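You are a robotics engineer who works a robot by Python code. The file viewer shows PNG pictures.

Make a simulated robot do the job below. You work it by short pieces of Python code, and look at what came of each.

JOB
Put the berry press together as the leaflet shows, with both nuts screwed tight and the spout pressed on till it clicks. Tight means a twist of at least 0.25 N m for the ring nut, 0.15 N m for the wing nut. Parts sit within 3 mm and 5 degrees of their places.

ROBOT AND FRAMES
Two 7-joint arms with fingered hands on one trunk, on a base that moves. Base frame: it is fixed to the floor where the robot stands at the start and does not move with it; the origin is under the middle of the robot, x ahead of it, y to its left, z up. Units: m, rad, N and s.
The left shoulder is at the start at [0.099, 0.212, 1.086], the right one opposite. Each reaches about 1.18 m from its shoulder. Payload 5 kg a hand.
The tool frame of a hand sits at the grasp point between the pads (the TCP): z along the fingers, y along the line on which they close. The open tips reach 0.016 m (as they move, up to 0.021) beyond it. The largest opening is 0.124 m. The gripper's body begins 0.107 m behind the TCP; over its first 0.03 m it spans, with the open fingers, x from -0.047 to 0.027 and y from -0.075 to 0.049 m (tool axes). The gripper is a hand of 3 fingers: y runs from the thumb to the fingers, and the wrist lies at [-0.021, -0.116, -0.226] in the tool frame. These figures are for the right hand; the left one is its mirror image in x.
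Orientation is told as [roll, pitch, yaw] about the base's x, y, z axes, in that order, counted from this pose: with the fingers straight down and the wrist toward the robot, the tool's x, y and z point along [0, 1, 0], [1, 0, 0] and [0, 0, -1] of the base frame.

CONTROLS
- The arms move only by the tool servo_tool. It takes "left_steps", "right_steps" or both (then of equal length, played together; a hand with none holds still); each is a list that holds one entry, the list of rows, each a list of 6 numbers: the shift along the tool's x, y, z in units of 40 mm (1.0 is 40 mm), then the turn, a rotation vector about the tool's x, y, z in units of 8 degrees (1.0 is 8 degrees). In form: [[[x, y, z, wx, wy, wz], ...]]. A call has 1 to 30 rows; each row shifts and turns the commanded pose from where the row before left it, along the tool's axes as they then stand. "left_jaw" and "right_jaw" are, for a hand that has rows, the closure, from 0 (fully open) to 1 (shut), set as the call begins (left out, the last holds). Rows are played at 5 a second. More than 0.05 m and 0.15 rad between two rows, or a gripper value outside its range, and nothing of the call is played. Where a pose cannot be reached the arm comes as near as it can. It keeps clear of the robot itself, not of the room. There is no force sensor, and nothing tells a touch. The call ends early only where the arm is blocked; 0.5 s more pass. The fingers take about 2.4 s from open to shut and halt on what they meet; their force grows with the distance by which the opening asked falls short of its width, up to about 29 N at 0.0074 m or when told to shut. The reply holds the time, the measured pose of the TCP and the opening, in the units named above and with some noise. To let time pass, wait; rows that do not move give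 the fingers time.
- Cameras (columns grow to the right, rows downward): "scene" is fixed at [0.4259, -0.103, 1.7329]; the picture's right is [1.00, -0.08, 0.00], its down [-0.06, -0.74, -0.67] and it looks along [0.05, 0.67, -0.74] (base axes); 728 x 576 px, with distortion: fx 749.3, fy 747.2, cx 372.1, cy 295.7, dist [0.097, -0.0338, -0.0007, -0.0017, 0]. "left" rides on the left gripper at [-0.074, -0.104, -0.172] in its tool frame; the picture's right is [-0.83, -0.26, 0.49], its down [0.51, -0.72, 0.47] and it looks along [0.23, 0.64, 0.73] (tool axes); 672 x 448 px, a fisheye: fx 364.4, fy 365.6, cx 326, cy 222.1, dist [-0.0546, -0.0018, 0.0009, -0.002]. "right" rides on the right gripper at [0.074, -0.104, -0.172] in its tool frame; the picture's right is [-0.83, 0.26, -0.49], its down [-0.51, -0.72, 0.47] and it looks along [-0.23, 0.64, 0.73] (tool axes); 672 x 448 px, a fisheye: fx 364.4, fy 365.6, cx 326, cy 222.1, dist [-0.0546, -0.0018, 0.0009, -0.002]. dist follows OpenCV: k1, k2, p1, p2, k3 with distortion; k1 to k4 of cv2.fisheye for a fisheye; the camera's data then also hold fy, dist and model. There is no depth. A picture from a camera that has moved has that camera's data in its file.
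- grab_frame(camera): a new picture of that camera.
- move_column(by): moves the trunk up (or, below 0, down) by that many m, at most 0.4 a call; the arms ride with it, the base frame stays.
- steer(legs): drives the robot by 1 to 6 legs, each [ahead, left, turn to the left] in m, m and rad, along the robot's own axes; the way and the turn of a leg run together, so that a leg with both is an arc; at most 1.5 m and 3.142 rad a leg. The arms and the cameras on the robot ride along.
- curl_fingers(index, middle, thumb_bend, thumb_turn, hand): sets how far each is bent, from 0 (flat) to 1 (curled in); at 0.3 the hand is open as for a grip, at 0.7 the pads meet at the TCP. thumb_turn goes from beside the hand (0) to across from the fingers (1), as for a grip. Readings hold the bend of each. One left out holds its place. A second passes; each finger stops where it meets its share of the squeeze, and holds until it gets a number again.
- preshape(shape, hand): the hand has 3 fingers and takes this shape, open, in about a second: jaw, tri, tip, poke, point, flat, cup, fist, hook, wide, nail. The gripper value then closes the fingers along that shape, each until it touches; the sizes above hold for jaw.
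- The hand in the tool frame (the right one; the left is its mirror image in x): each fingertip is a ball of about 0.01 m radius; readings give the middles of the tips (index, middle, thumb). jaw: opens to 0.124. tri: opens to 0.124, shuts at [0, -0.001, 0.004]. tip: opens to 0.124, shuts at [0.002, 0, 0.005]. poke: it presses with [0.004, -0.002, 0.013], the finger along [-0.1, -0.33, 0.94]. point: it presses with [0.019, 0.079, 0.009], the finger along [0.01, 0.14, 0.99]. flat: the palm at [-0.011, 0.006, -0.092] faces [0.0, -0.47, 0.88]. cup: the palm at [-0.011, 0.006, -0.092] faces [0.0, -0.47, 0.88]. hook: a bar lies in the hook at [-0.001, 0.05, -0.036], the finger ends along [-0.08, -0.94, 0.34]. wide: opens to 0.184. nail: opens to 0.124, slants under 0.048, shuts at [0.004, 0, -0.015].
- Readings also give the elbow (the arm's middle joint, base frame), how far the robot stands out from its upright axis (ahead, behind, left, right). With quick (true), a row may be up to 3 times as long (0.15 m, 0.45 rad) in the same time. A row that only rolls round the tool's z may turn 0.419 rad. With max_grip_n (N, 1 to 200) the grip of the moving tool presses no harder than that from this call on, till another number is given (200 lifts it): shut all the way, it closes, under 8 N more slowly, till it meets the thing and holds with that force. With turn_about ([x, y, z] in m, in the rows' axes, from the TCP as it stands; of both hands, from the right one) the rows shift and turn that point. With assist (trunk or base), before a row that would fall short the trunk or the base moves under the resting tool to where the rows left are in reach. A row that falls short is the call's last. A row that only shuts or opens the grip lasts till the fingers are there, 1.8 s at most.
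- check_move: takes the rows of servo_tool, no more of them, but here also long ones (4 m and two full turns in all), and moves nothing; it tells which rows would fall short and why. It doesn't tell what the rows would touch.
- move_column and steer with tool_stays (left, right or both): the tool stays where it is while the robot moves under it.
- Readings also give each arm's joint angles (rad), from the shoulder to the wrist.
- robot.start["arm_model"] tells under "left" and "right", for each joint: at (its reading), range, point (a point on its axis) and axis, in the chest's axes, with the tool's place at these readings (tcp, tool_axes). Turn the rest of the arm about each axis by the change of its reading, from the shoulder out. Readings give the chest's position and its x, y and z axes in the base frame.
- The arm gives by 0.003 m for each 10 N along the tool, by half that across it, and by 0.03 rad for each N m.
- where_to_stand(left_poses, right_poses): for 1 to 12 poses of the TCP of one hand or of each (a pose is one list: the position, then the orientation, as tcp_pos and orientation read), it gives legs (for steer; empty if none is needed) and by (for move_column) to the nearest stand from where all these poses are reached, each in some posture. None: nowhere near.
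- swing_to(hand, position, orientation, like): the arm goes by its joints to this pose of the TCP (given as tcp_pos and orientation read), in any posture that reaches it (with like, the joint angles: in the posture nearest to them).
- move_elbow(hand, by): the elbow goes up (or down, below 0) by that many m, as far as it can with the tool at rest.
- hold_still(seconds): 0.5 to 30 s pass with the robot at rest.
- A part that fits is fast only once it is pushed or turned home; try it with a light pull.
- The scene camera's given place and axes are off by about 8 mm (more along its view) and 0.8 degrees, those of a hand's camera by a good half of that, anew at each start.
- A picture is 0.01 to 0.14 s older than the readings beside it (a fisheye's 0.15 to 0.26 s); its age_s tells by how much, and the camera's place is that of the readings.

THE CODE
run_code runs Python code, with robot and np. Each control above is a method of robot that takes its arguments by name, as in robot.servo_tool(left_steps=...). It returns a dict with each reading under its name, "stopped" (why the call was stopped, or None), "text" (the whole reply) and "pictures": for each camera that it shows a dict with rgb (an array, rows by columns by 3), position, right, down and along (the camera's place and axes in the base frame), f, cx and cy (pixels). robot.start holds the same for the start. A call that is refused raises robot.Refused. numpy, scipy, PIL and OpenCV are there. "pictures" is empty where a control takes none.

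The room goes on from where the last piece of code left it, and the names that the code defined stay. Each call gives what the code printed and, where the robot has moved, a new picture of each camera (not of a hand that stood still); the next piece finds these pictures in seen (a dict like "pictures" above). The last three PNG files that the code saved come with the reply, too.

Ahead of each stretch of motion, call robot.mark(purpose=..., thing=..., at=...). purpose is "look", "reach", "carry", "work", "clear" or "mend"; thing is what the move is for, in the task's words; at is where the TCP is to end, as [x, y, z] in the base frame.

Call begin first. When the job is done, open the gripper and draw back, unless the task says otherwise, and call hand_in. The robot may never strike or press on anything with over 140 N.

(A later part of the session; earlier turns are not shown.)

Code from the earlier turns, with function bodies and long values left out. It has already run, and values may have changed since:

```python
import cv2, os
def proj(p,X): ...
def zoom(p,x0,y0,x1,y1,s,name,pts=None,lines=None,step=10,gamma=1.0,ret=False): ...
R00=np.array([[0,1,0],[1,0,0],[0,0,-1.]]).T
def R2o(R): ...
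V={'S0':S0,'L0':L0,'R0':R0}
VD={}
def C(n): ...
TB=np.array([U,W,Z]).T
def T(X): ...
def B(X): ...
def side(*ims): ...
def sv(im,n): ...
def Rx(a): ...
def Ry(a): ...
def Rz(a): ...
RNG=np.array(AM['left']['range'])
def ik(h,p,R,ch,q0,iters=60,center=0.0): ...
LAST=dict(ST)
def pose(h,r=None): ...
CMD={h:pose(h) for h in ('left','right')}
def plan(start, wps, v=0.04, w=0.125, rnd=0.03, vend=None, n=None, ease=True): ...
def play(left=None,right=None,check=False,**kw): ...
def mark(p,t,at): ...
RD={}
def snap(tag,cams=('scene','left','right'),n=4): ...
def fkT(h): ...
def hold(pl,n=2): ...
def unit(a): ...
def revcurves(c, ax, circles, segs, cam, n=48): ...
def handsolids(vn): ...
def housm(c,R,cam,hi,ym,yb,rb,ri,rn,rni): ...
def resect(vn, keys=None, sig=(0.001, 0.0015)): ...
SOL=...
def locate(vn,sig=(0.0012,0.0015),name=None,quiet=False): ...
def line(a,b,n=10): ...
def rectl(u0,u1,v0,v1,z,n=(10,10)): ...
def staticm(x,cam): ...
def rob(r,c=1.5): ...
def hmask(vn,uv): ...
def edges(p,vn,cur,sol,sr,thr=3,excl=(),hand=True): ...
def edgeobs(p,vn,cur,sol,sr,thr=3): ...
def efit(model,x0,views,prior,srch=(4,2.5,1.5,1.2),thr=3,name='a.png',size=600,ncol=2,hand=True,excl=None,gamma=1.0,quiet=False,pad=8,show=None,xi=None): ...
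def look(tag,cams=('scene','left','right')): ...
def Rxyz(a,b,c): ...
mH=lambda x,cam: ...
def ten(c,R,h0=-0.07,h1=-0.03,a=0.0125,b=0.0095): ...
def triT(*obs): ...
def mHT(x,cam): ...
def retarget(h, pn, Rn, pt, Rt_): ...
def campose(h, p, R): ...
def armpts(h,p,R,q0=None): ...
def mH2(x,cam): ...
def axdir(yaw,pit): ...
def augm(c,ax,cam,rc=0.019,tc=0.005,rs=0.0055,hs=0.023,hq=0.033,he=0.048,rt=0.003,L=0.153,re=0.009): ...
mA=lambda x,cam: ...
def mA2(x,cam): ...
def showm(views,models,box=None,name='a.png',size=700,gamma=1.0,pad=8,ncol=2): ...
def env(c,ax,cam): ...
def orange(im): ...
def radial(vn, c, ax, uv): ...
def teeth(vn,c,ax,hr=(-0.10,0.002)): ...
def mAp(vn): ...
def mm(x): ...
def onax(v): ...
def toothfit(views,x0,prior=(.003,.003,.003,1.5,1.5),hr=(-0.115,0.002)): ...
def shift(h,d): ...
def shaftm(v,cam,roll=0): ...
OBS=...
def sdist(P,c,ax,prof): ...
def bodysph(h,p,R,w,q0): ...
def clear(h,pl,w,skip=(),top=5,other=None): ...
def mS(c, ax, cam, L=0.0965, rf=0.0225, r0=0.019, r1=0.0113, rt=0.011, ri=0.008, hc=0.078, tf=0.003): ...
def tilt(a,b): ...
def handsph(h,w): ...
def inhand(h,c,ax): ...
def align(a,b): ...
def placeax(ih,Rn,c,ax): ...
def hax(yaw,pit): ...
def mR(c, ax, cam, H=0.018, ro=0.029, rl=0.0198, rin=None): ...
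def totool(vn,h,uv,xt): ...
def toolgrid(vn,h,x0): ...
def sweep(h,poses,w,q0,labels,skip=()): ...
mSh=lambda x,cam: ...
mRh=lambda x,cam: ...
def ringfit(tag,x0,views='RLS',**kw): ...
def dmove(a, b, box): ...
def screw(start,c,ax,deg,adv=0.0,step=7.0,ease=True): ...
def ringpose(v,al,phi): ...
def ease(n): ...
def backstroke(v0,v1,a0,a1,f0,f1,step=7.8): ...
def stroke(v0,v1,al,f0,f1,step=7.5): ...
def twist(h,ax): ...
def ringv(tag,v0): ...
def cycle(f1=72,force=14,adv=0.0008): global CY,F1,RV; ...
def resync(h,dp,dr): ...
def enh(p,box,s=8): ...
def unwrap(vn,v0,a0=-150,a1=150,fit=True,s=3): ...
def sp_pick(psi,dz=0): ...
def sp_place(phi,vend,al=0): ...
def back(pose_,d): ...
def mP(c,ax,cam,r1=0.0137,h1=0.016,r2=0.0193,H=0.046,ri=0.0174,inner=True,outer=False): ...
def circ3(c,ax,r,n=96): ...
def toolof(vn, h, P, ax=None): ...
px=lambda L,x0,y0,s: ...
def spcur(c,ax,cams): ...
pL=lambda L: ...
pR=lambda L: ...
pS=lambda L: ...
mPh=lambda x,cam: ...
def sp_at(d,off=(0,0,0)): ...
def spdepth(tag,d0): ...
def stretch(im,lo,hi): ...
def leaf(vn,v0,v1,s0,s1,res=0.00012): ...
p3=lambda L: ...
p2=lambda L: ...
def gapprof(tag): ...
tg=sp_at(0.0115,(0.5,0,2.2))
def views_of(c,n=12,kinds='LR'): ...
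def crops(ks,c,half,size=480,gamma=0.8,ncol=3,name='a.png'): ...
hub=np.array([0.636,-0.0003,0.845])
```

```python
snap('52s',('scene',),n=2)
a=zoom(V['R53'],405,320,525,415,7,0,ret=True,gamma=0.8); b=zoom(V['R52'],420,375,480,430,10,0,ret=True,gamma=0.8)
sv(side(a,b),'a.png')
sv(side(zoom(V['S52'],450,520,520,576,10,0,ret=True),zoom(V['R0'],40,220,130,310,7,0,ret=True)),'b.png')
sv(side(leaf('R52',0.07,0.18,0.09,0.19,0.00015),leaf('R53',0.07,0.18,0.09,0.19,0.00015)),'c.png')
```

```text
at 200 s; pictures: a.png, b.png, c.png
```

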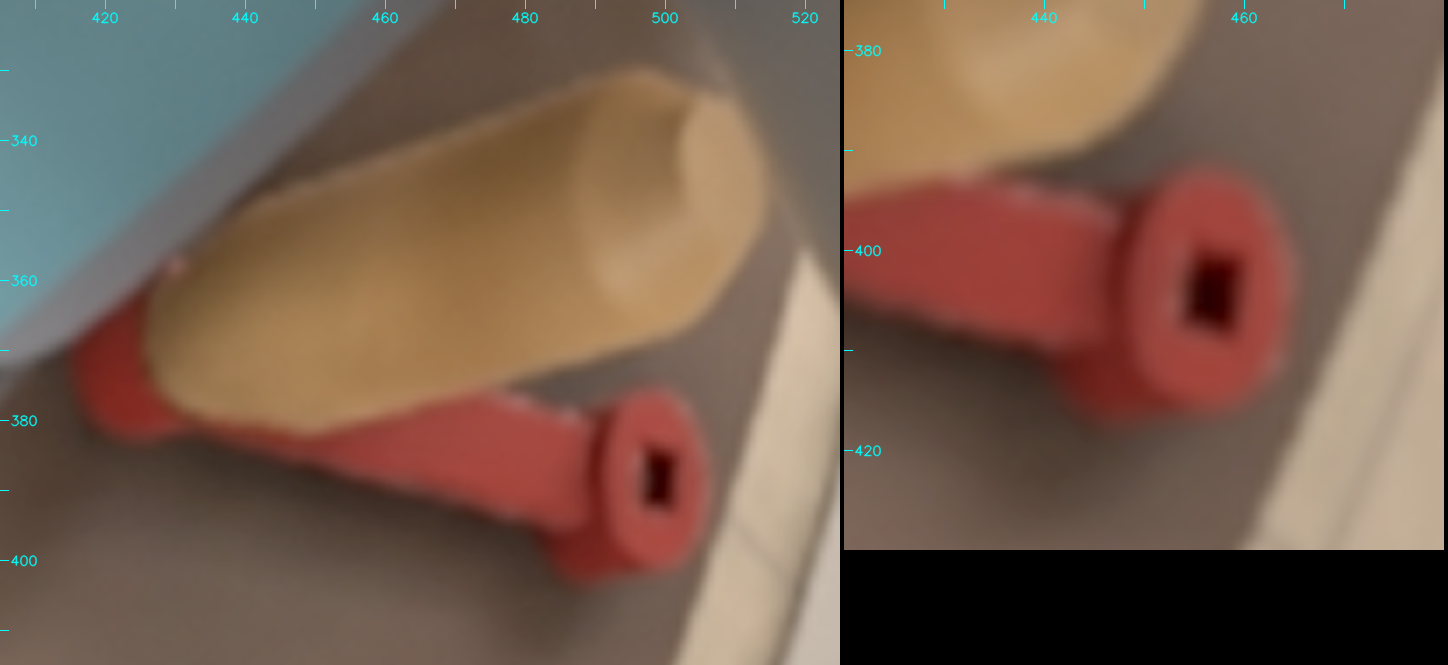

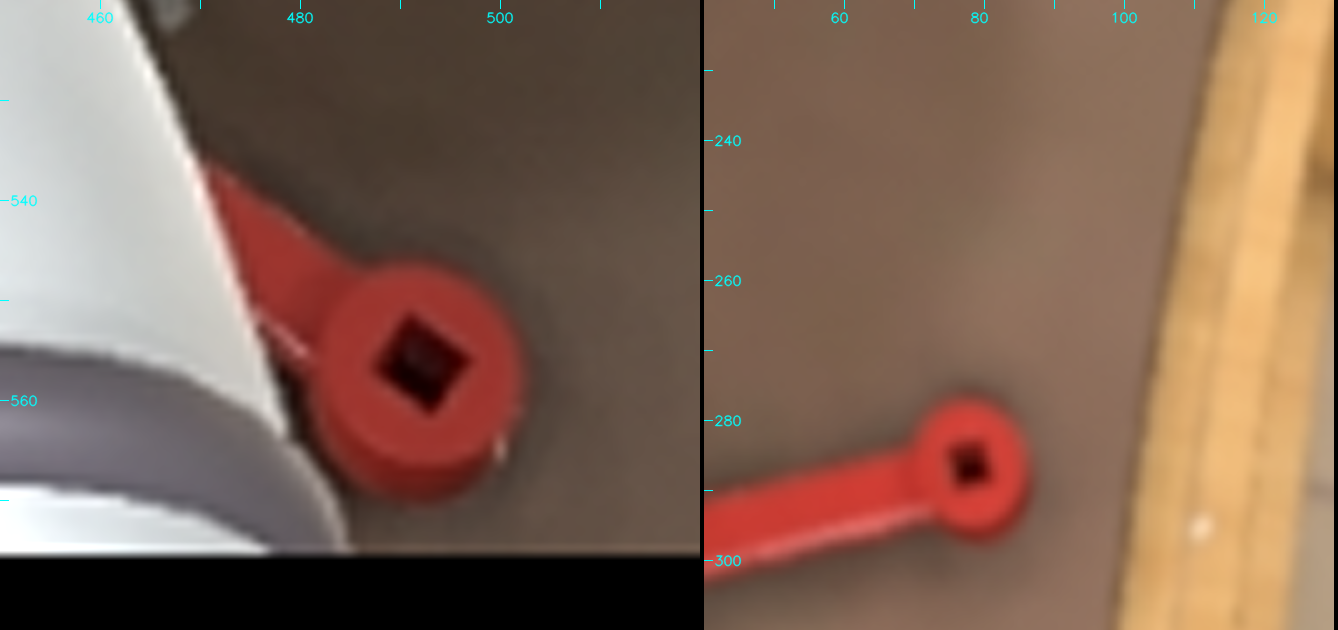

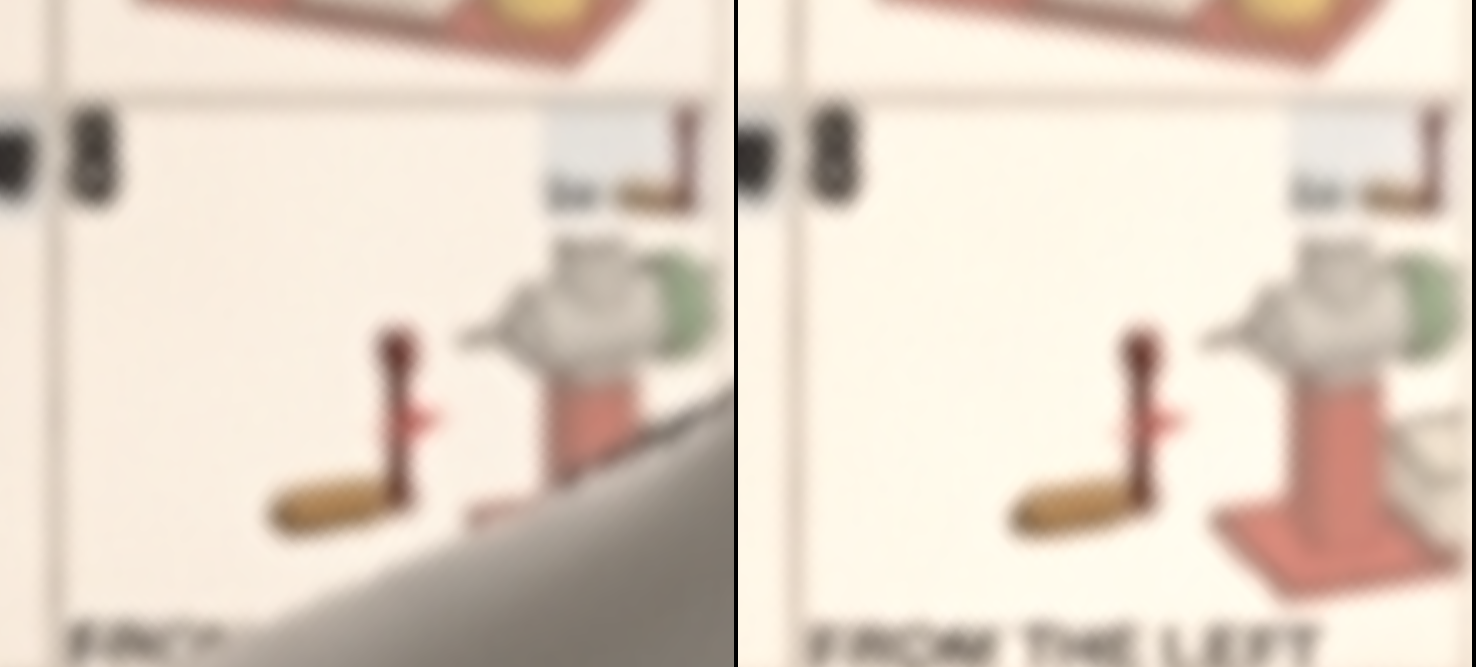

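```python
# crank frame: origin = middle of the hub's under face, x toward the knob, z toward the knob's end
KP=dict(rh=0.0125,Hh=0.013,a=0.0042,wa=0.0075,z0=0.003,z1=0.010,L=0.085,rk=0.0135,zk0=0.022,zk1=0.070,zt=0.079,rt=0.007,rb=0.010)
def mK(c,R,cam,P=None,knob=True):
    P=P or KP; c=np.array(c,float); z=R[:,2]; cl=R.T@(cam-c); W=lambda L:[c+l@R.T for l in L]
    cur=revcurves(c,z,[(0,P['rh']),(P['Hh'],P['rh'])],[(0,P['rh'],P['Hh'],P['rh']+1e-6)],cam)
    a=P['a']; hz=P['Hh'] if cl[2]>0 else 0
    if cl[2]>P['Hh']+0.02 or cl[2]<-0.02: cur+=W([line((-a,s*a,hz),(a,s*a,hz),6) for s in (-1,1)]+[line((s*a,-a,hz),(s*a,a,hz),6) for s in (-1,1)])
    sy=1 if cl[1]>0 else -1; zt,zb=(P['z1'],P['z0']) if cl[2]>0 else (P['z0'],P['z1'])
    cur+=W([line((0.014,-sy*P['wa'],zt),(P['L']-0.012,-sy*P['wa'],zt),24),line((0.014,sy*P['wa'],zb),(P['L']-0.012,sy*P['wa'],zb),24)])
    k=c+R[:,0]*P['L']
    if knob: cur+=revcurves(k,z,[(P['zt'],P['rt'])],[(P['zk0']+0.003,P['rk'],P['zk1']-0.003,P['rk']+1e-6)],cam)
    sol=[(c,z,[(0,P['rh']),(P['Hh'],P['rh'])]),(k,z,[(0,P['rb']),(P['Hh'],P['rb']),(P['zk0'],P['rk']),(P['zk1'],P['rk']),(P['zt'],P['rt'])])]
    zm=(P['z0']+P['z1'])/2; hh=(P['z1']-P['z0'])/2
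    for y in (-P['wa']+hh,0,P['wa']-hh): sol.append((c+R@[0,y,zm],R[:,0],[(0.011,hh),(P['L'],hh)]))
    return cur,sol
keys=['rh','Hh','a','wa','z0','z1','L','rk','zt','rt']
def mk_(x,cam):
    P=dict(KP); P.update(zip(keys,x[4:])); return mK(x[:3],Rz(x[3]),cam,P)
x0=[0.636,-0.0003,0.8345,114.7]+[KP[k] for k in keys]
xk=efit(mk_,x0,['R52','R53','R0','S52','R5','S0'],[.003,.003,.0007,3,.002,.002,.001,.002,.002,.002,.003,.002,.003,.002],ncol=3,size=500,excl={'S52':[(400,400,470,576)],'S0':[(440,400,520,525),(400,535,520,576)]})
print(dict(zip(keys,xk[4:].round(4))))
```

```text
efit [  0.6364  -0.0001   0.8348 113.6818   0.0116   0.0139   0.004    0.0065   0.0047   0.0086   0.0853   0.0129   0.0773   0.0072] 
  sd [0.0002 0.0001 0.0005 0.1744 0.0001 0.0005 0.0002 0.0002 0.001  0.001  0.0003 0.0001 0.0009 0.0001] n {'R52': 121, 'R53': 44, 'R0': 201, 'S52': 129, 'R5': 108, 'S0': 47} med 0.27
{'rh': np.float64(0.0116), 'Hh': np.float64(0.0139), 'a': np.float64(0.004), 'wa': np.float64(0.0065), 'z0': np.float64(0.0047), 'z1': np.float64(0.0086), 'L': np.float64(0.0853), 'rk': np.float64(0.0129), 'zt': np.float64(0.0773), 'rt': np.float64(0.0072)}
at 200 s; pictures: a.png
```

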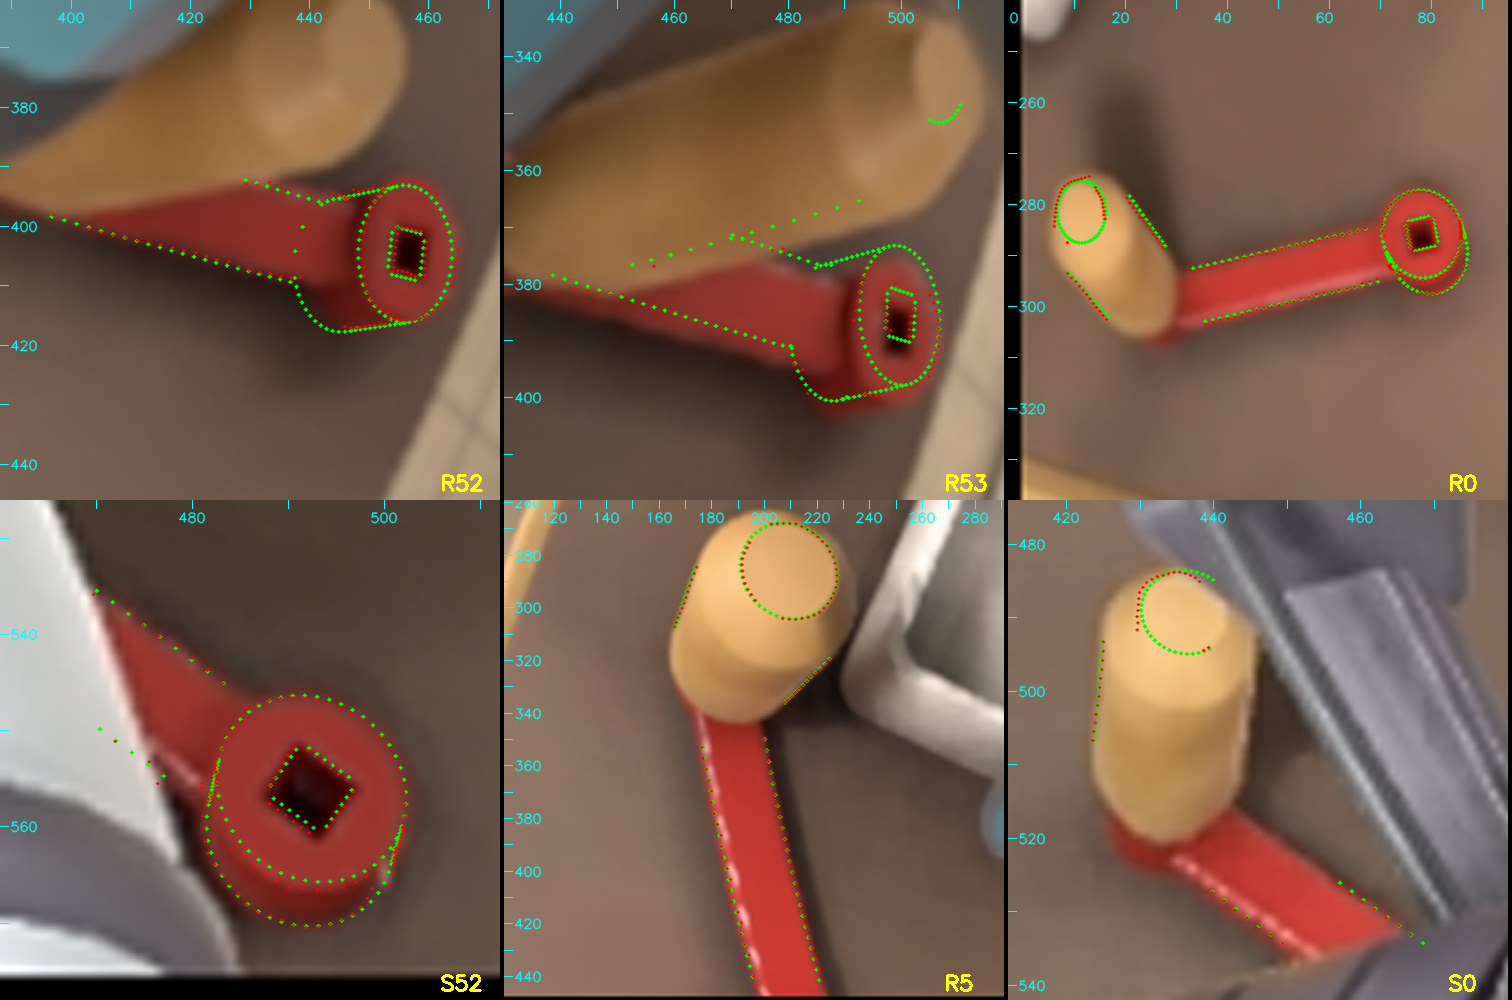

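```python
KP.update(rh=0.0118,Hh=0.014,a=0.004,wa=0.0067,z0=0.004,z1=0.0095,L=0.085,rk=0.013,zt=0.078,rt=0.0072,zk1=0.069)
KC=np.array([0.6364,-0.0001,0.8348]); KY=113.7
GK=np.array([0.003,0.0,0.0047])
def k_pick(dz=0,dy=0): R=Rz(KY-90+dy)@R00; return (KC+[0,0,0.011+dz]-R@GK,R)
def k_place(v,al=0,phi=0): R=Rz(-0.5)@Ry(phi)@Rx(-90+al)@R00; return (onax(v+0.011)-R@GK,R)
q0=LAST['left_joint angles']; print(RNG.round(2))
sweep('left',[k_pick(0.06),k_pick(0),k_pick(0,-20)],0.04,q0,['hover','pick','pick-20'],skip=('spout',))
sweep('left',[k_place(0.56),k_place(0.517),k_place(0.517,0,15),k_place(0.517,10,0)],0.03,q0,['pre','home','home phi15','al10'],skip=('spout','stud'))
print(robot.where_to_stand.__doc__)
```

```text
[[-1.15  2.97]
 [-0.4   2.57]
 [-2.57  2.57]
 [ 0.03  2.51]
 [-2.86  2.86]
 [-2.01  2.01]
 [-3.    3.  ]]
hover ['hopper 56 middle', 'knob 56 middle', 'table 62 index'] q [ 1.04 -0.28 -0.87  1.64 -0.37 -2.01  1.11] e 0.011 elb [0.34 0.3  0.9 ]
pick ['table 2 index', 'knob 52 palm', 'hopper 53 middle'] q [ 0.97 -0.25 -0.89  1.6  -0.38 -1.93  1.16] e 0.0 elb [0.32 0.31 0.88]
pick-20 ['table 2 index', 'hopper 43 middle', 'knob 53 thumb'] q [ 0.98 -0.16 -0.91  1.69 -0.21 -1.78  0.92] e 0.0 elb [0.33 0.35 0.87]
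pre ['shirt 25 ball', 'wall 35 wrist', 'table 39 ball'] q [ 0.85  0.76 -0.25  1.32  2.32 -0.92  0.07] e 0.0 elb [0.24 0.78 0.95]
home ['hous 9 thumb', 'shirt 21 ball', 'neck 35 index'] q [ 0.84  0.74 -0.28  1.39  2.29 -0.85  0.1 ] e 0.0 elb [0.24 0.77 0.95]
home phi15 ['hous 9 thumb', 'col 34 middle', 'neck 35 thumb'] q [ 0.9   0.86 -0.43  1.44  2.24 -0.79  0.43] e 0.0 elb [0.24 0.81 0.99]
al10 ['hous 9 thumb', 'neck 33 index', 'col 40 middle'] q [ 0.88  0.83 -0.37  1.45  2.18 -0.8   0.16] e 0.0 elb [0.24 0.8  0.98]
None
at 200 s; pictures: none, as the robot has not moved
```

```python
def postures(h,p,R,ch=None,n=60,seed=0):
    ch=ch or (T(LAST['chest position']),TB.T@np.array(LAST['chest axes']).T); rng=np.random.default_rng(seed); out=[]
    for i in range(n):
        q0=np.array(LAST[h+'_joint angles'])+rng.normal(0,0.7,7); q,e,J=ik(h,p,R,ch,np.clip(q0,RNG[:,0],RNG[:,1]),iters=80)
        if e<0.001: out.append((J[3][2],q,J[3],np.minimum(q-RNG[:,0],RNG[:,1]-q).min()))
    out.sort(key=lambda t:t[0]); last=-9
    for z,q,E,m in out:
        if z-last>0.03: print('  elbow',E.round(2),'q',q.round(2),'margin',round(m,2)); last=z
for ps in (k_pick(0.05),k_pick(0)):
    print(ps[0].round(3)); postures('left',*ps)
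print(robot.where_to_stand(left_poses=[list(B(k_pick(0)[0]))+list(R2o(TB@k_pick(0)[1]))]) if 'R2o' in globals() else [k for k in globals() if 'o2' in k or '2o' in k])
print(LAST['chest position'],LAST['chest axes'],LAST['stands out'],LAST['robot x, y, heading'])
```

```text
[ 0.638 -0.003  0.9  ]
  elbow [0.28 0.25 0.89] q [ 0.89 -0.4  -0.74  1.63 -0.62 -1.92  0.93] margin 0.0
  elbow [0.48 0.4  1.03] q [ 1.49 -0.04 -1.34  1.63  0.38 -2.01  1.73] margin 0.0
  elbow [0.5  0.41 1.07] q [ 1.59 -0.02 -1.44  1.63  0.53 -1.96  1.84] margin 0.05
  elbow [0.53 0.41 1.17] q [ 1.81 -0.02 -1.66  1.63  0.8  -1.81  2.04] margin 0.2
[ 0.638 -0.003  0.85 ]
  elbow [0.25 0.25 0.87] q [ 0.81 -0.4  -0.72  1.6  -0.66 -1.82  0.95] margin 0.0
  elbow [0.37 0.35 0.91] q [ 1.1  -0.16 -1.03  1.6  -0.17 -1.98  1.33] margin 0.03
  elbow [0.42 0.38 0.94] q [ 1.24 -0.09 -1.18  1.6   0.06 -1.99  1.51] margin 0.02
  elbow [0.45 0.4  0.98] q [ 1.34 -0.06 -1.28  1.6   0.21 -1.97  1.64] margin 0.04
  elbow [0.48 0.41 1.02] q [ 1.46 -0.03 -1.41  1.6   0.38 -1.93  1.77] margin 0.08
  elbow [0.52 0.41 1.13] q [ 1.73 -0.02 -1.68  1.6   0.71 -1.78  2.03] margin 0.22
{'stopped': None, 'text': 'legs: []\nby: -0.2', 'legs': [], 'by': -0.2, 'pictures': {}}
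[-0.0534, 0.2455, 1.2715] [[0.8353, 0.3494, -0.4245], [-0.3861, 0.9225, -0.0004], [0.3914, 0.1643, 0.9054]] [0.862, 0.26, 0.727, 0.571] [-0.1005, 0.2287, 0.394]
at 200 s; pictures: scene
```

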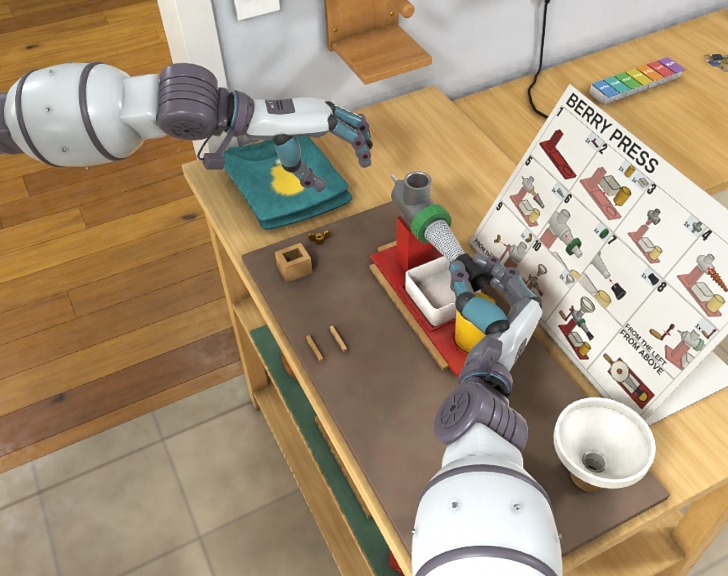

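```python
SOL['spoutp']=(np.array([0.795,0.2935,0.968]),np.array([0,1.,0]),[(0,0.0193),(0.03,0.0142),(0.046,0.0142)])
SOL['ring']=(np.array([0.7945,0.414,0.971]),np.array([0,1.,0]),[(0,0.029),(0.018,0.029)])
OBS.pop('spout',None)
neutral=sp_at(0.0145,(0.5,0,2.2))
park=(np.array([0.8126,0.02,1.03]),Rz(55)@R00)
w1=(neutral[0]+[0,-0.03,0.03],Rx(-8)@neutral[1]); w2=(np.array([0.80,0.16,1.04]),Rz(25)@Rx(45)@R00)
plr=plan(neutral,[w1,w2,park],v=[0.02,0.04,0.04],rnd=0.02)
clear('right',plr,0.062,top=7)
sweep('right',[park],0.124,LAST['right_joint angles'],['park'])
_,Pr,rr,_,_=bodysph('right',*park,0.062,[1.5,0.7,-1.5,1.7,0.7,-1.0,1.0]); nm,Pl,rl_,_,_=bodysph('left',*k_pick(0.05),0.04,[1.81,-0.02,-1.66,1.63,0.8,-1.81,2.04])
print((np.linalg.norm(Pr[:,None]-Pl[None],axis=2)-rr[:,None]-rl_[None]).min())
r=play(right=[neutral]+plr,check=True)
```

```text
clear(19 rows): ['spoutp 8mm middle@1', 'sieve 21mm thumb@0', 'cup 23mm middle@0', 'knob 31mm wrist@0', 'hopper 46mm wrist@0', 'tray 62mm middle@0', 'ring 87mm thumb@0'] joint margin 0.73 j 5
park ['hopper 91 index', 'leaflet 128 middle', 'table 182 index'] q [ 1.71  0.86 -1.13  1.54  1.59 -1.16 -0.37] e 0.0 elb [ 0.39 -0.31  1.18]
0.06785117708429744
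every row is in reach
right fingertips at the last pose, as now bent (base frame): [[0.736, 0.351, 1.025], [0.76, 0.351, 1.025], [0.736, 0.315, 1.026]]
at 200 s; pictures: scene
```

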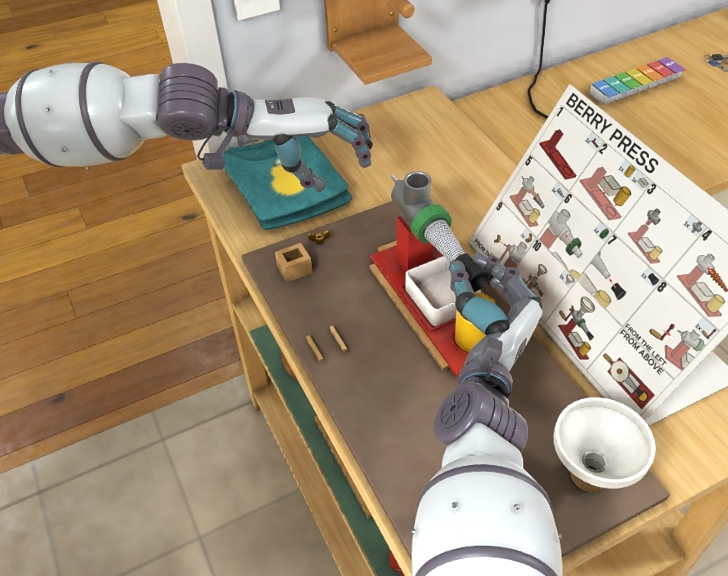

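```python
park=(np.array([0.835,-0.05,1.04]),Rz(62)@R00)
plr=plan(neutral,[w1,w2,park],v=[0.02,0.042,0.042],rnd=0.02)
clear('right',plr,0.062,top=5)
hv=k_pick(0.055)
l1=(np.array([0.66,0.52,1.0]),Rz(-10)@Ry(-20)@R00); l2=(np.array([0.63,0.16,0.98]),Rz(10)@Ry(-5)@R00); l3=(np.array([0.64,0.02,0.955]),Rz(22)@R00)
pll=plan(CMD['left'],[l1,l2,l3,hv],v=[0.04,0.045,0.04,0.03],rnd=0.04)
clear('left',pll,0.05,top=6,other=park)
print(len(plr),len(pll))
n0=30-len(pll)-2
r=play(right=plr,left=[CMD['left']]*n0+pll+[k_pick(0.02),k_pick(0)],check=True)
```

```text
clear(19 rows): ['spoutp 8mm middle@1', 'sieve 21mm thumb@0', 'cup 23mm middle@0', 'knob 31mm wrist@0', 'hopper 46mm wrist@0'] joint margin 0.73 j 5
  row 10 ik err 0.015
  row 11 ik err 0.041
  row 12 ik err 0.057
  row 13 ik err 0.066
  row 14 ik err 0.064
  row 15 ik err 0.043
  row 16 ik err 0.021
  row 17 ik err 0.01
clear(18 rows): ['knob 34mm thumb@13', 'stud 40mm index@0', 'hous 51mm index@1', 'hopper 52mm middle@17', 'table 57mm index@17', 'neck 64mm middle@4'] joint margin 0.0 j 6
19 18
every row is in reach
left fingertips at the last pose, as now bent (base frame): [[0.623, 0.271, 0.845], [0.607, 0.287, 0.845], [0.561, 0.216, 0.846]]
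right fingertips at the last pose, as now bent (base frame): [[0.782, 0.294, 1.035], [0.806, 0.297, 1.035], [0.787, 0.258, 1.036]]
at 200 s; pictures: scene
```

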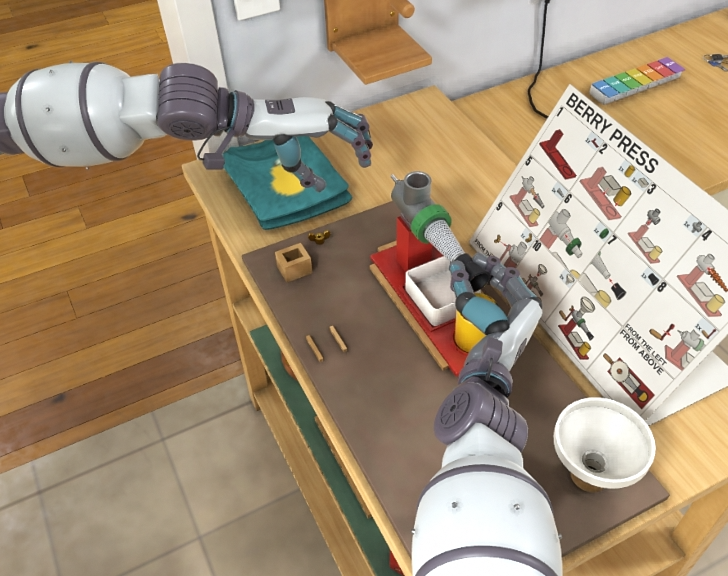

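```python
l2=(np.array([0.635,0.18,0.985]),Rz(0)@Rx(-18)@Ry(-15)@R00); l3=(np.array([0.645,0.01,0.955]),Rz(16)@Rx(-8)@Ry(-5)@R00)
pll=plan(CMD['left'],[l1,l2,l3,hv],v=[0.04,0.045,0.04,0.025],rnd=0.035)
clear('left',pll,0.062,top=6,other=park)
n0=11
r=play(right=plr,left=[CMD['left']]*n0+pll,check=True)
# distance between the arms on the way
L_=[CMD['left']]*n0+pll; R_=plr+[plr[-1]]*(len(L_)-len(plr)); ql=LAST['left_joint angles']; qr=LAST['right_joint angles']; dd=[]
for a,b in zip(L_,R_):
    _,Pl,rl_,ql,_=bodysph('left',*a,0.062,ql); _,Pr,rr,qr,_=bodysph('right',*b,0.062,qr); dd.append((np.linalg.norm(Pr[:,None]-Pl[None],axis=2)-rr[:,None]-rl_[None]).min())
print(np.round(dd,2))
if 'every row' in r['text'] and min(dd)>0.06:
    mark('clear','spout',w1[0])
    play(right=[neutral]*4,right_jaw=0.5)
    snap('63',('left','scene'))
    mark('reach','crank',hv[0])
    play(right=plr,left=hold(L_,30-len(L_)),left_jaw=0.6)
    look('64')
```

```text
row 16 ik err 0.004
  row 17 ik err 0.017
  row 18 ik err 0.019
clear(19 rows): ['knob 34mm thumb@13', 'stud 36mm index@0', 'hous 47mm index@1', 'hopper 51mm middle@18', 'table 57mm index@18', 'neck 62mm middle@4'] joint margin 0.0 j 6
every row is in reach
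left fingertips at the last pose, as now bent (base frame): [[0.623, 0.271, 0.9], [0.607, 0.286, 0.9], [0.561, 0.216, 0.901]]
right fingertips at the last pose, as now bent (base frame): [[0.782, 0.294, 1.035], [0.806, 0.297, 1.035], [0.787, 0.258, 1.036]]
[0.25 0.26 0.28 0.3  0.32 0.33 0.35 0.36 0.37 0.39 0.41 0.42 0.43 0.43 0.42 0.41 0.39 0.37 0.34 0.31 0.28 0.25 0.22 0.19 0.17 0.15 0.12 0.1  0.1  0.1 ]
right t= 201.0 p [0.7967 0.3168 0.9747] rpy [92.48 13.75 -1.92] w 0.0489 q [ 1.54  0.69 -1.54  1.66  1.88  0.16  1.1 ] elb [ 0.41 -0.24  1.09]
   err mm [ 0.6 -1.   1.4] deg [ 0.19 -0.32 -0.21]
left t= 208.5 p [ 0.6381 -0.0031  0.9049] rpy [ 0.    0.17 23.81] w 0.0499 q [ 1.58 -0.03 -1.42  1.63  0.52 -1.97  1.83] elb [0.5  0.41 1.07]
   err mm [ 0.5 -0.2 -0.6] deg [-0.07  0.16  0.11]
right t= 208.5 p [ 0.835  -0.0499  1.0379] rpy [ 0.46 -0.29 61.97] w 0.0606 q [ 1.87  0.9  -1.35  1.35  1.88 -1.16 -0.72] elb [ 0.39 -0.32  1.22]
   err mm [-0.   0.1 -2.1] deg [ 0.47  0.27 -0.03]
L64 pts 22 edges 148 shift(table) mm [-4.8  0.1 -0.4] rot mrad [11.6  0.8 -4. ] med 0.45
R64 pts 28 edges 146 shift(table) mm [-1.2 -2.5 -1.7] rot mrad [ 2.6  4.9 -1.5] med 0.25
at 209 s; pictures: scene, right, left
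```

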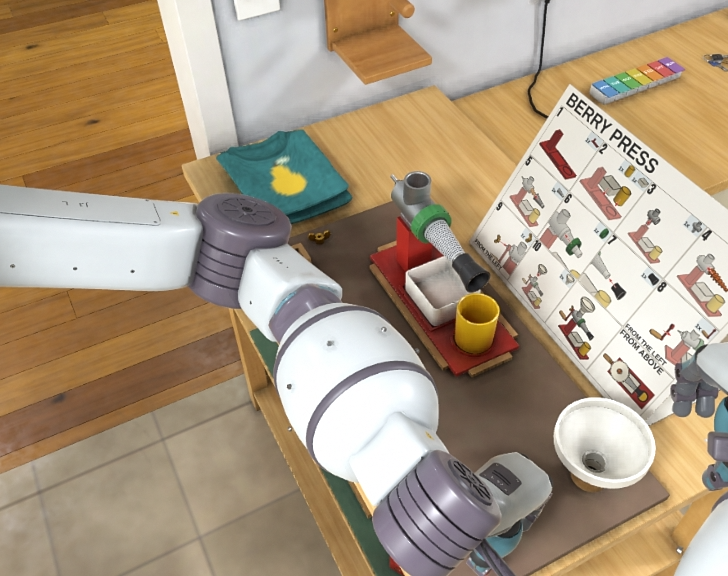

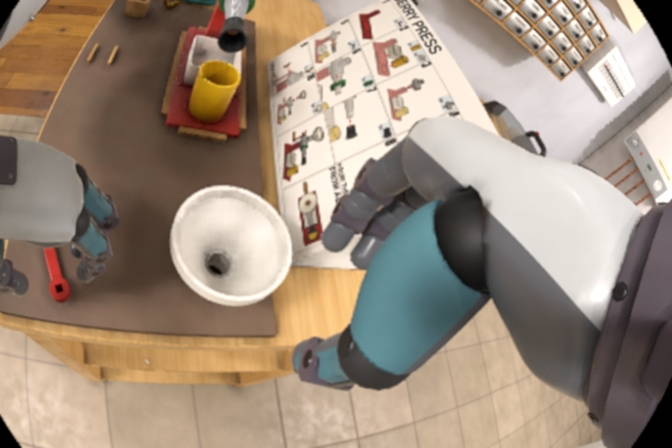

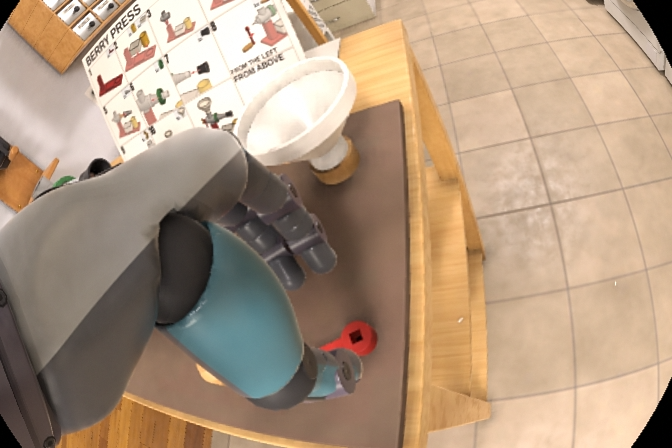

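```python
xk2=efit(lambda x,cam:mK(x[:3],Rz(x[3]),cam),np.r_[KC,KY],['L64'],[.006,.006,.0007,1.0],srch=(8,5,3,1.5,1.2),show=['L64','R64'],hand=True)
print('tool',toolof('L64','left',xk2[:3]+[0,0,0.011],Rz(xk2[3])[:,0]))
xk3=efit(lambda x,cam:mK(x[:3],Rz(x[3]),cam),np.r_[KC,KY],['R64'],[.006,.006,.0007,2.0],srch=(4,3,1.5,1.2),name=None)
print(LAST['left_fingertips'],((fkT('left')[0]-CMD['left'][0])*1000).round(1))
```

```text
efit [  0.6342  -0.0001   0.8347 113.7087] 
  sd [0.0003 0.0004 0.0007 0.9874] n {'L64': 86} med 0.3
tool (array([ 0.00409038, -0.00045506,  0.05923346]), array([ 0.99997961, -0.0012833 , -0.00625514]))
efit [  0.6377  -0.0006   0.8347 114.7665] 
  sd [0.0002 0.0003 0.0007 0.4814] n {'R64': 146} med 0.19
[[-0.0083, 0.0349, 0.0052], [0.0152, 0.0344, 0.005], [-0.0002, -0.0358, 0.0034]] [ 0.5 -1.8  1.6]
at 209 s; pictures: a.png
```

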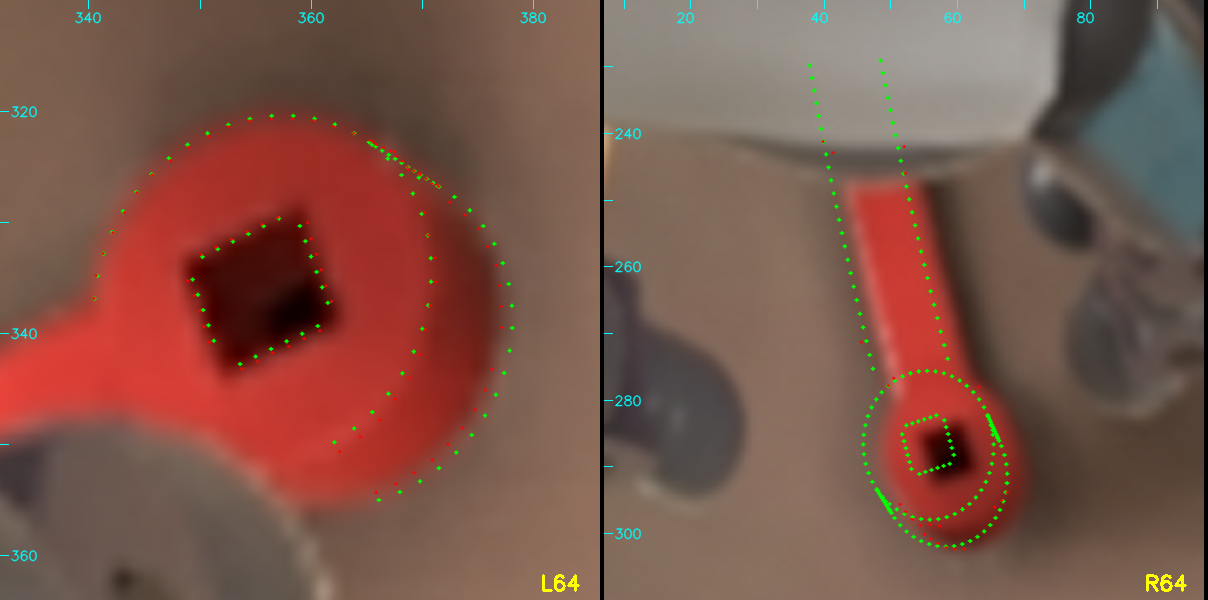

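```python
p,R=CMD['left']; hubT=np.array([0.0041,-0.0005,0.0592]); hubW=p+R@hubT; hubW[2]=0.8348+0.0103
Rg=R@Rx(-2.0); GK=np.array([0.0034,0.0,0.0042]); gp=(hubW-Rg@GK+[0,0,0.0006],Rg); print(gp[0])
mark('reach','crank',gp[0])
play(left=hold(plan(CMD['left'],[gp],v=0.016),2),left_jaw=0.69)
print(LAST['left_fingertips'],LAST['left_bend'],((fkT('left')[0]-CMD['left'][0])*1000).round(1))
snap('65',('left','right')); VD['R65']=VD['R64']
sv(side(zoom(V['L65'],280,220,390,340,6,0,ret=True,gamma=0.7),zoom(V['R65'],0,230,120,340,6,0,ret=True,gamma=0.7)),'b.png')
```

```text
[ 0.63673243 -0.00246591  0.84989744]
left t= 210.4 p [ 0.6369 -0.0031  0.8526] rpy [ 0.   -1.43 23.7 ] w 0.0373 q [ 1.58 -0.02 -1.54  1.6   0.52 -1.88  1.9 ] elb [0.5  0.41 1.06]
   err mm [ 0.2 -0.6  2.7] deg [-0.23  0.52 -0.  ]
[[-0.0091, 0.0281, 0.0052], [0.0144, 0.0284, 0.0051], [-0.0003, -0.0299, 0.0053]] [0.58, 0.58, 0.58, 1.0] [-0.1 -1.5  3.7]
at 210 s; pictures: scene, left, b.png
```

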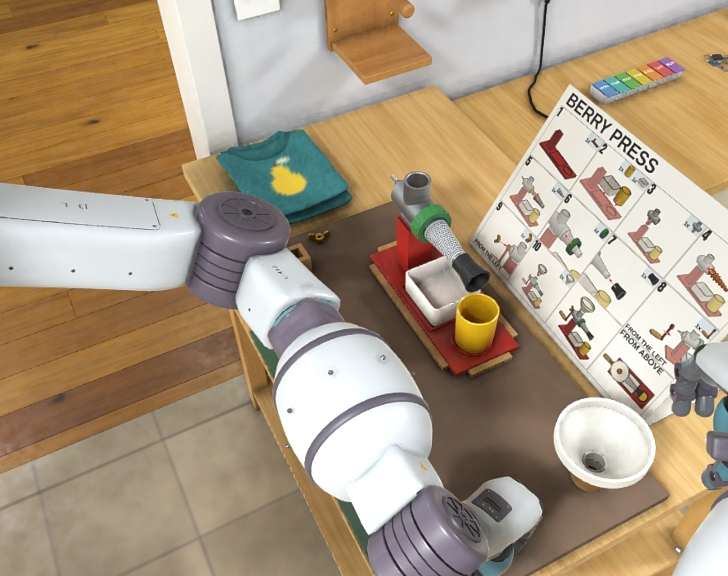

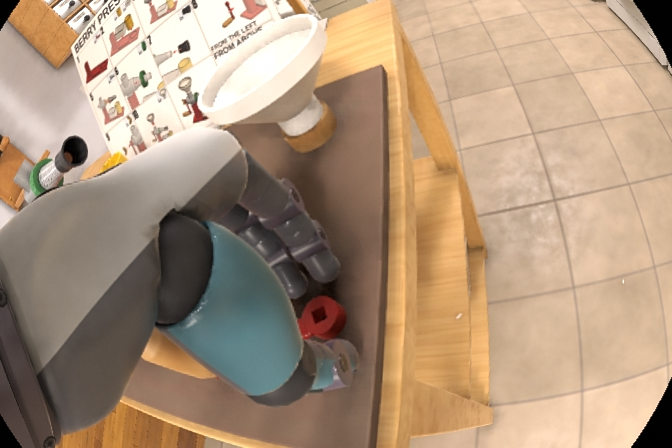

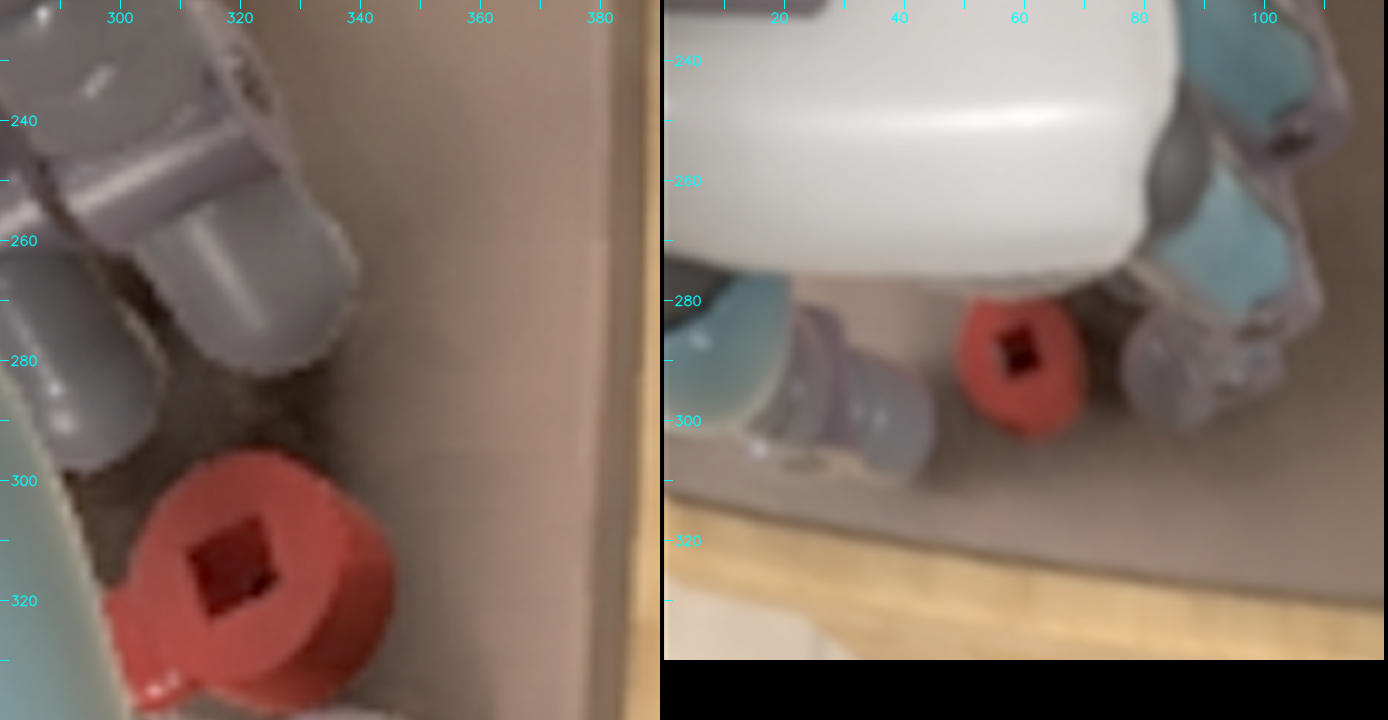

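```python
def tfit(vn,h,x0,prior,R0t,knob=False,**kw):
    # crank pose in the tool frame of the hand whose camera took the picture
    VD.pop(vn,None); p0,R0_=pose(h,RD[vn])
    def m(x,cam): return mK(p0+R0_@x[:3],R0_@Rxyz(*x[3:6])@R0t,cam,knob=knob)
    return efit(m,x0,[vn],prior,**kw)
RK0=np.diag([1.,-1,-1])
x=tfit('L65','left',[0.0034,0,0.0148,1.5,0,0],[.0006,.0006,.004,0.3,0.3,1],RK0,srch=(5,3,1.5,1.2),hand=False,excl={'L65':[(0,0,301,448),(0,338,400,448)]})
x=tfit('L65','left',[0.0034,0,0.0148,1.5,0,0],[.005,.005,.008,0.3,0.3,1],RK0,srch=(5,3,1.5,1.2),hand=False,excl={'L65':[(0,0,301,448),(0,338,400,448)]},name=None)
```

```text
efit [ 0.0029 -0.0004  0.0165  1.4286  0.0809  0.0377] 
  sd [0.0003 0.0004 0.0008 0.2918 0.2926 0.9854] n {'L65': 89} med 0.29
efit [ 0.001  -0.003   0.012   1.5303  0.02    0.0032] 
  sd [0.0006 0.0008 0.0014 0.2922 0.2933 0.979 ] n {'L65': 85} med 0.19
at 210 s; pictures: a.png
```

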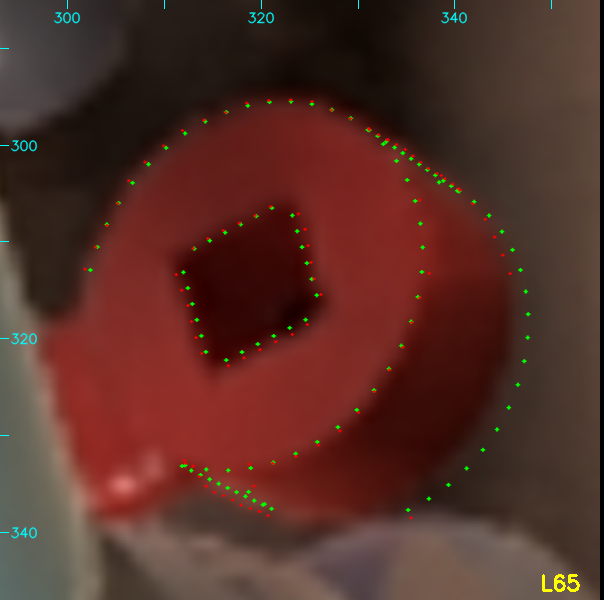

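```python
KP.update(Hh=0.0125,z0=0.0035,z1=0.009)
p,R=CMD['left']
mark('reach','crank',p)
play(left=[(p+[0,0,0.001],R)],left_jaw=1.0,max_grip_n=22)
play(left=[CMD['left']]*1,left_jaw=1.0,max_grip_n=22)
print(LAST['left_fingertips'],LAST['left_bend'],((fkT('left')[0]-CMD['left'][0])*1000).round(1))
snap('66',('left','right')); VD['R66']=VD['R64']
sv(side(zoom(V['L66'],280,240,380,350,6,0,ret=True,gamma=0.7),zoom(V['R66'],0,230,120,340,6,0,ret=True,gamma=0.7)),'b.png')
x=tfit('L66','left',[0.0029,-0.0004,0.015,1.5,0,0],[.003,.003,.001,1,1,1],RK0,srch=(4,3,1.5,1.2),hand=False,excl={'L66':[(0,0,301,448),(0,325,400,448)]})
```

```text
left t= 211.0 p [ 0.6367 -0.0028  0.8525] rpy [ 0.   -1.43 23.7 ] w 0.0284 q [ 1.58 -0.02 -1.54  1.6   0.52 -1.89  1.9 ] elb [0.5  0.41 1.07]
   err mm [-0.  -0.3  1.6] deg [-0.23  0.52 -0.  ]
left t= 211.7 p [ 0.6372 -0.0027  0.8529] rpy [-0.11 -1.55 23.75] w 0.0143 q [ 1.58 -0.02 -1.54  1.6   0.52 -1.89  1.9 ] elb [0.5  0.41 1.07]
   err mm [ 0.5 -0.2  2. ] deg [-0.29  0.37  0.05]
[[-0.0083, 0.0155, 0.0052], [0.0149, 0.0149, 0.0042], [-0.0002, -0.0221, 0.0037]] [0.66, 0.66, 0.64, 1.0] [ 0.2 -1.4  2.8]
efit [ 0.0012 -0.0024  0.0151  1.1962 -0.1697 -0.0217] 
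  sd [0.0004 0.0006 0.0009 0.9236 0.8958 0.9893] n {'L66': 66} med 0.2
at 212 s; pictures: scene, left, b.png, a.png
```

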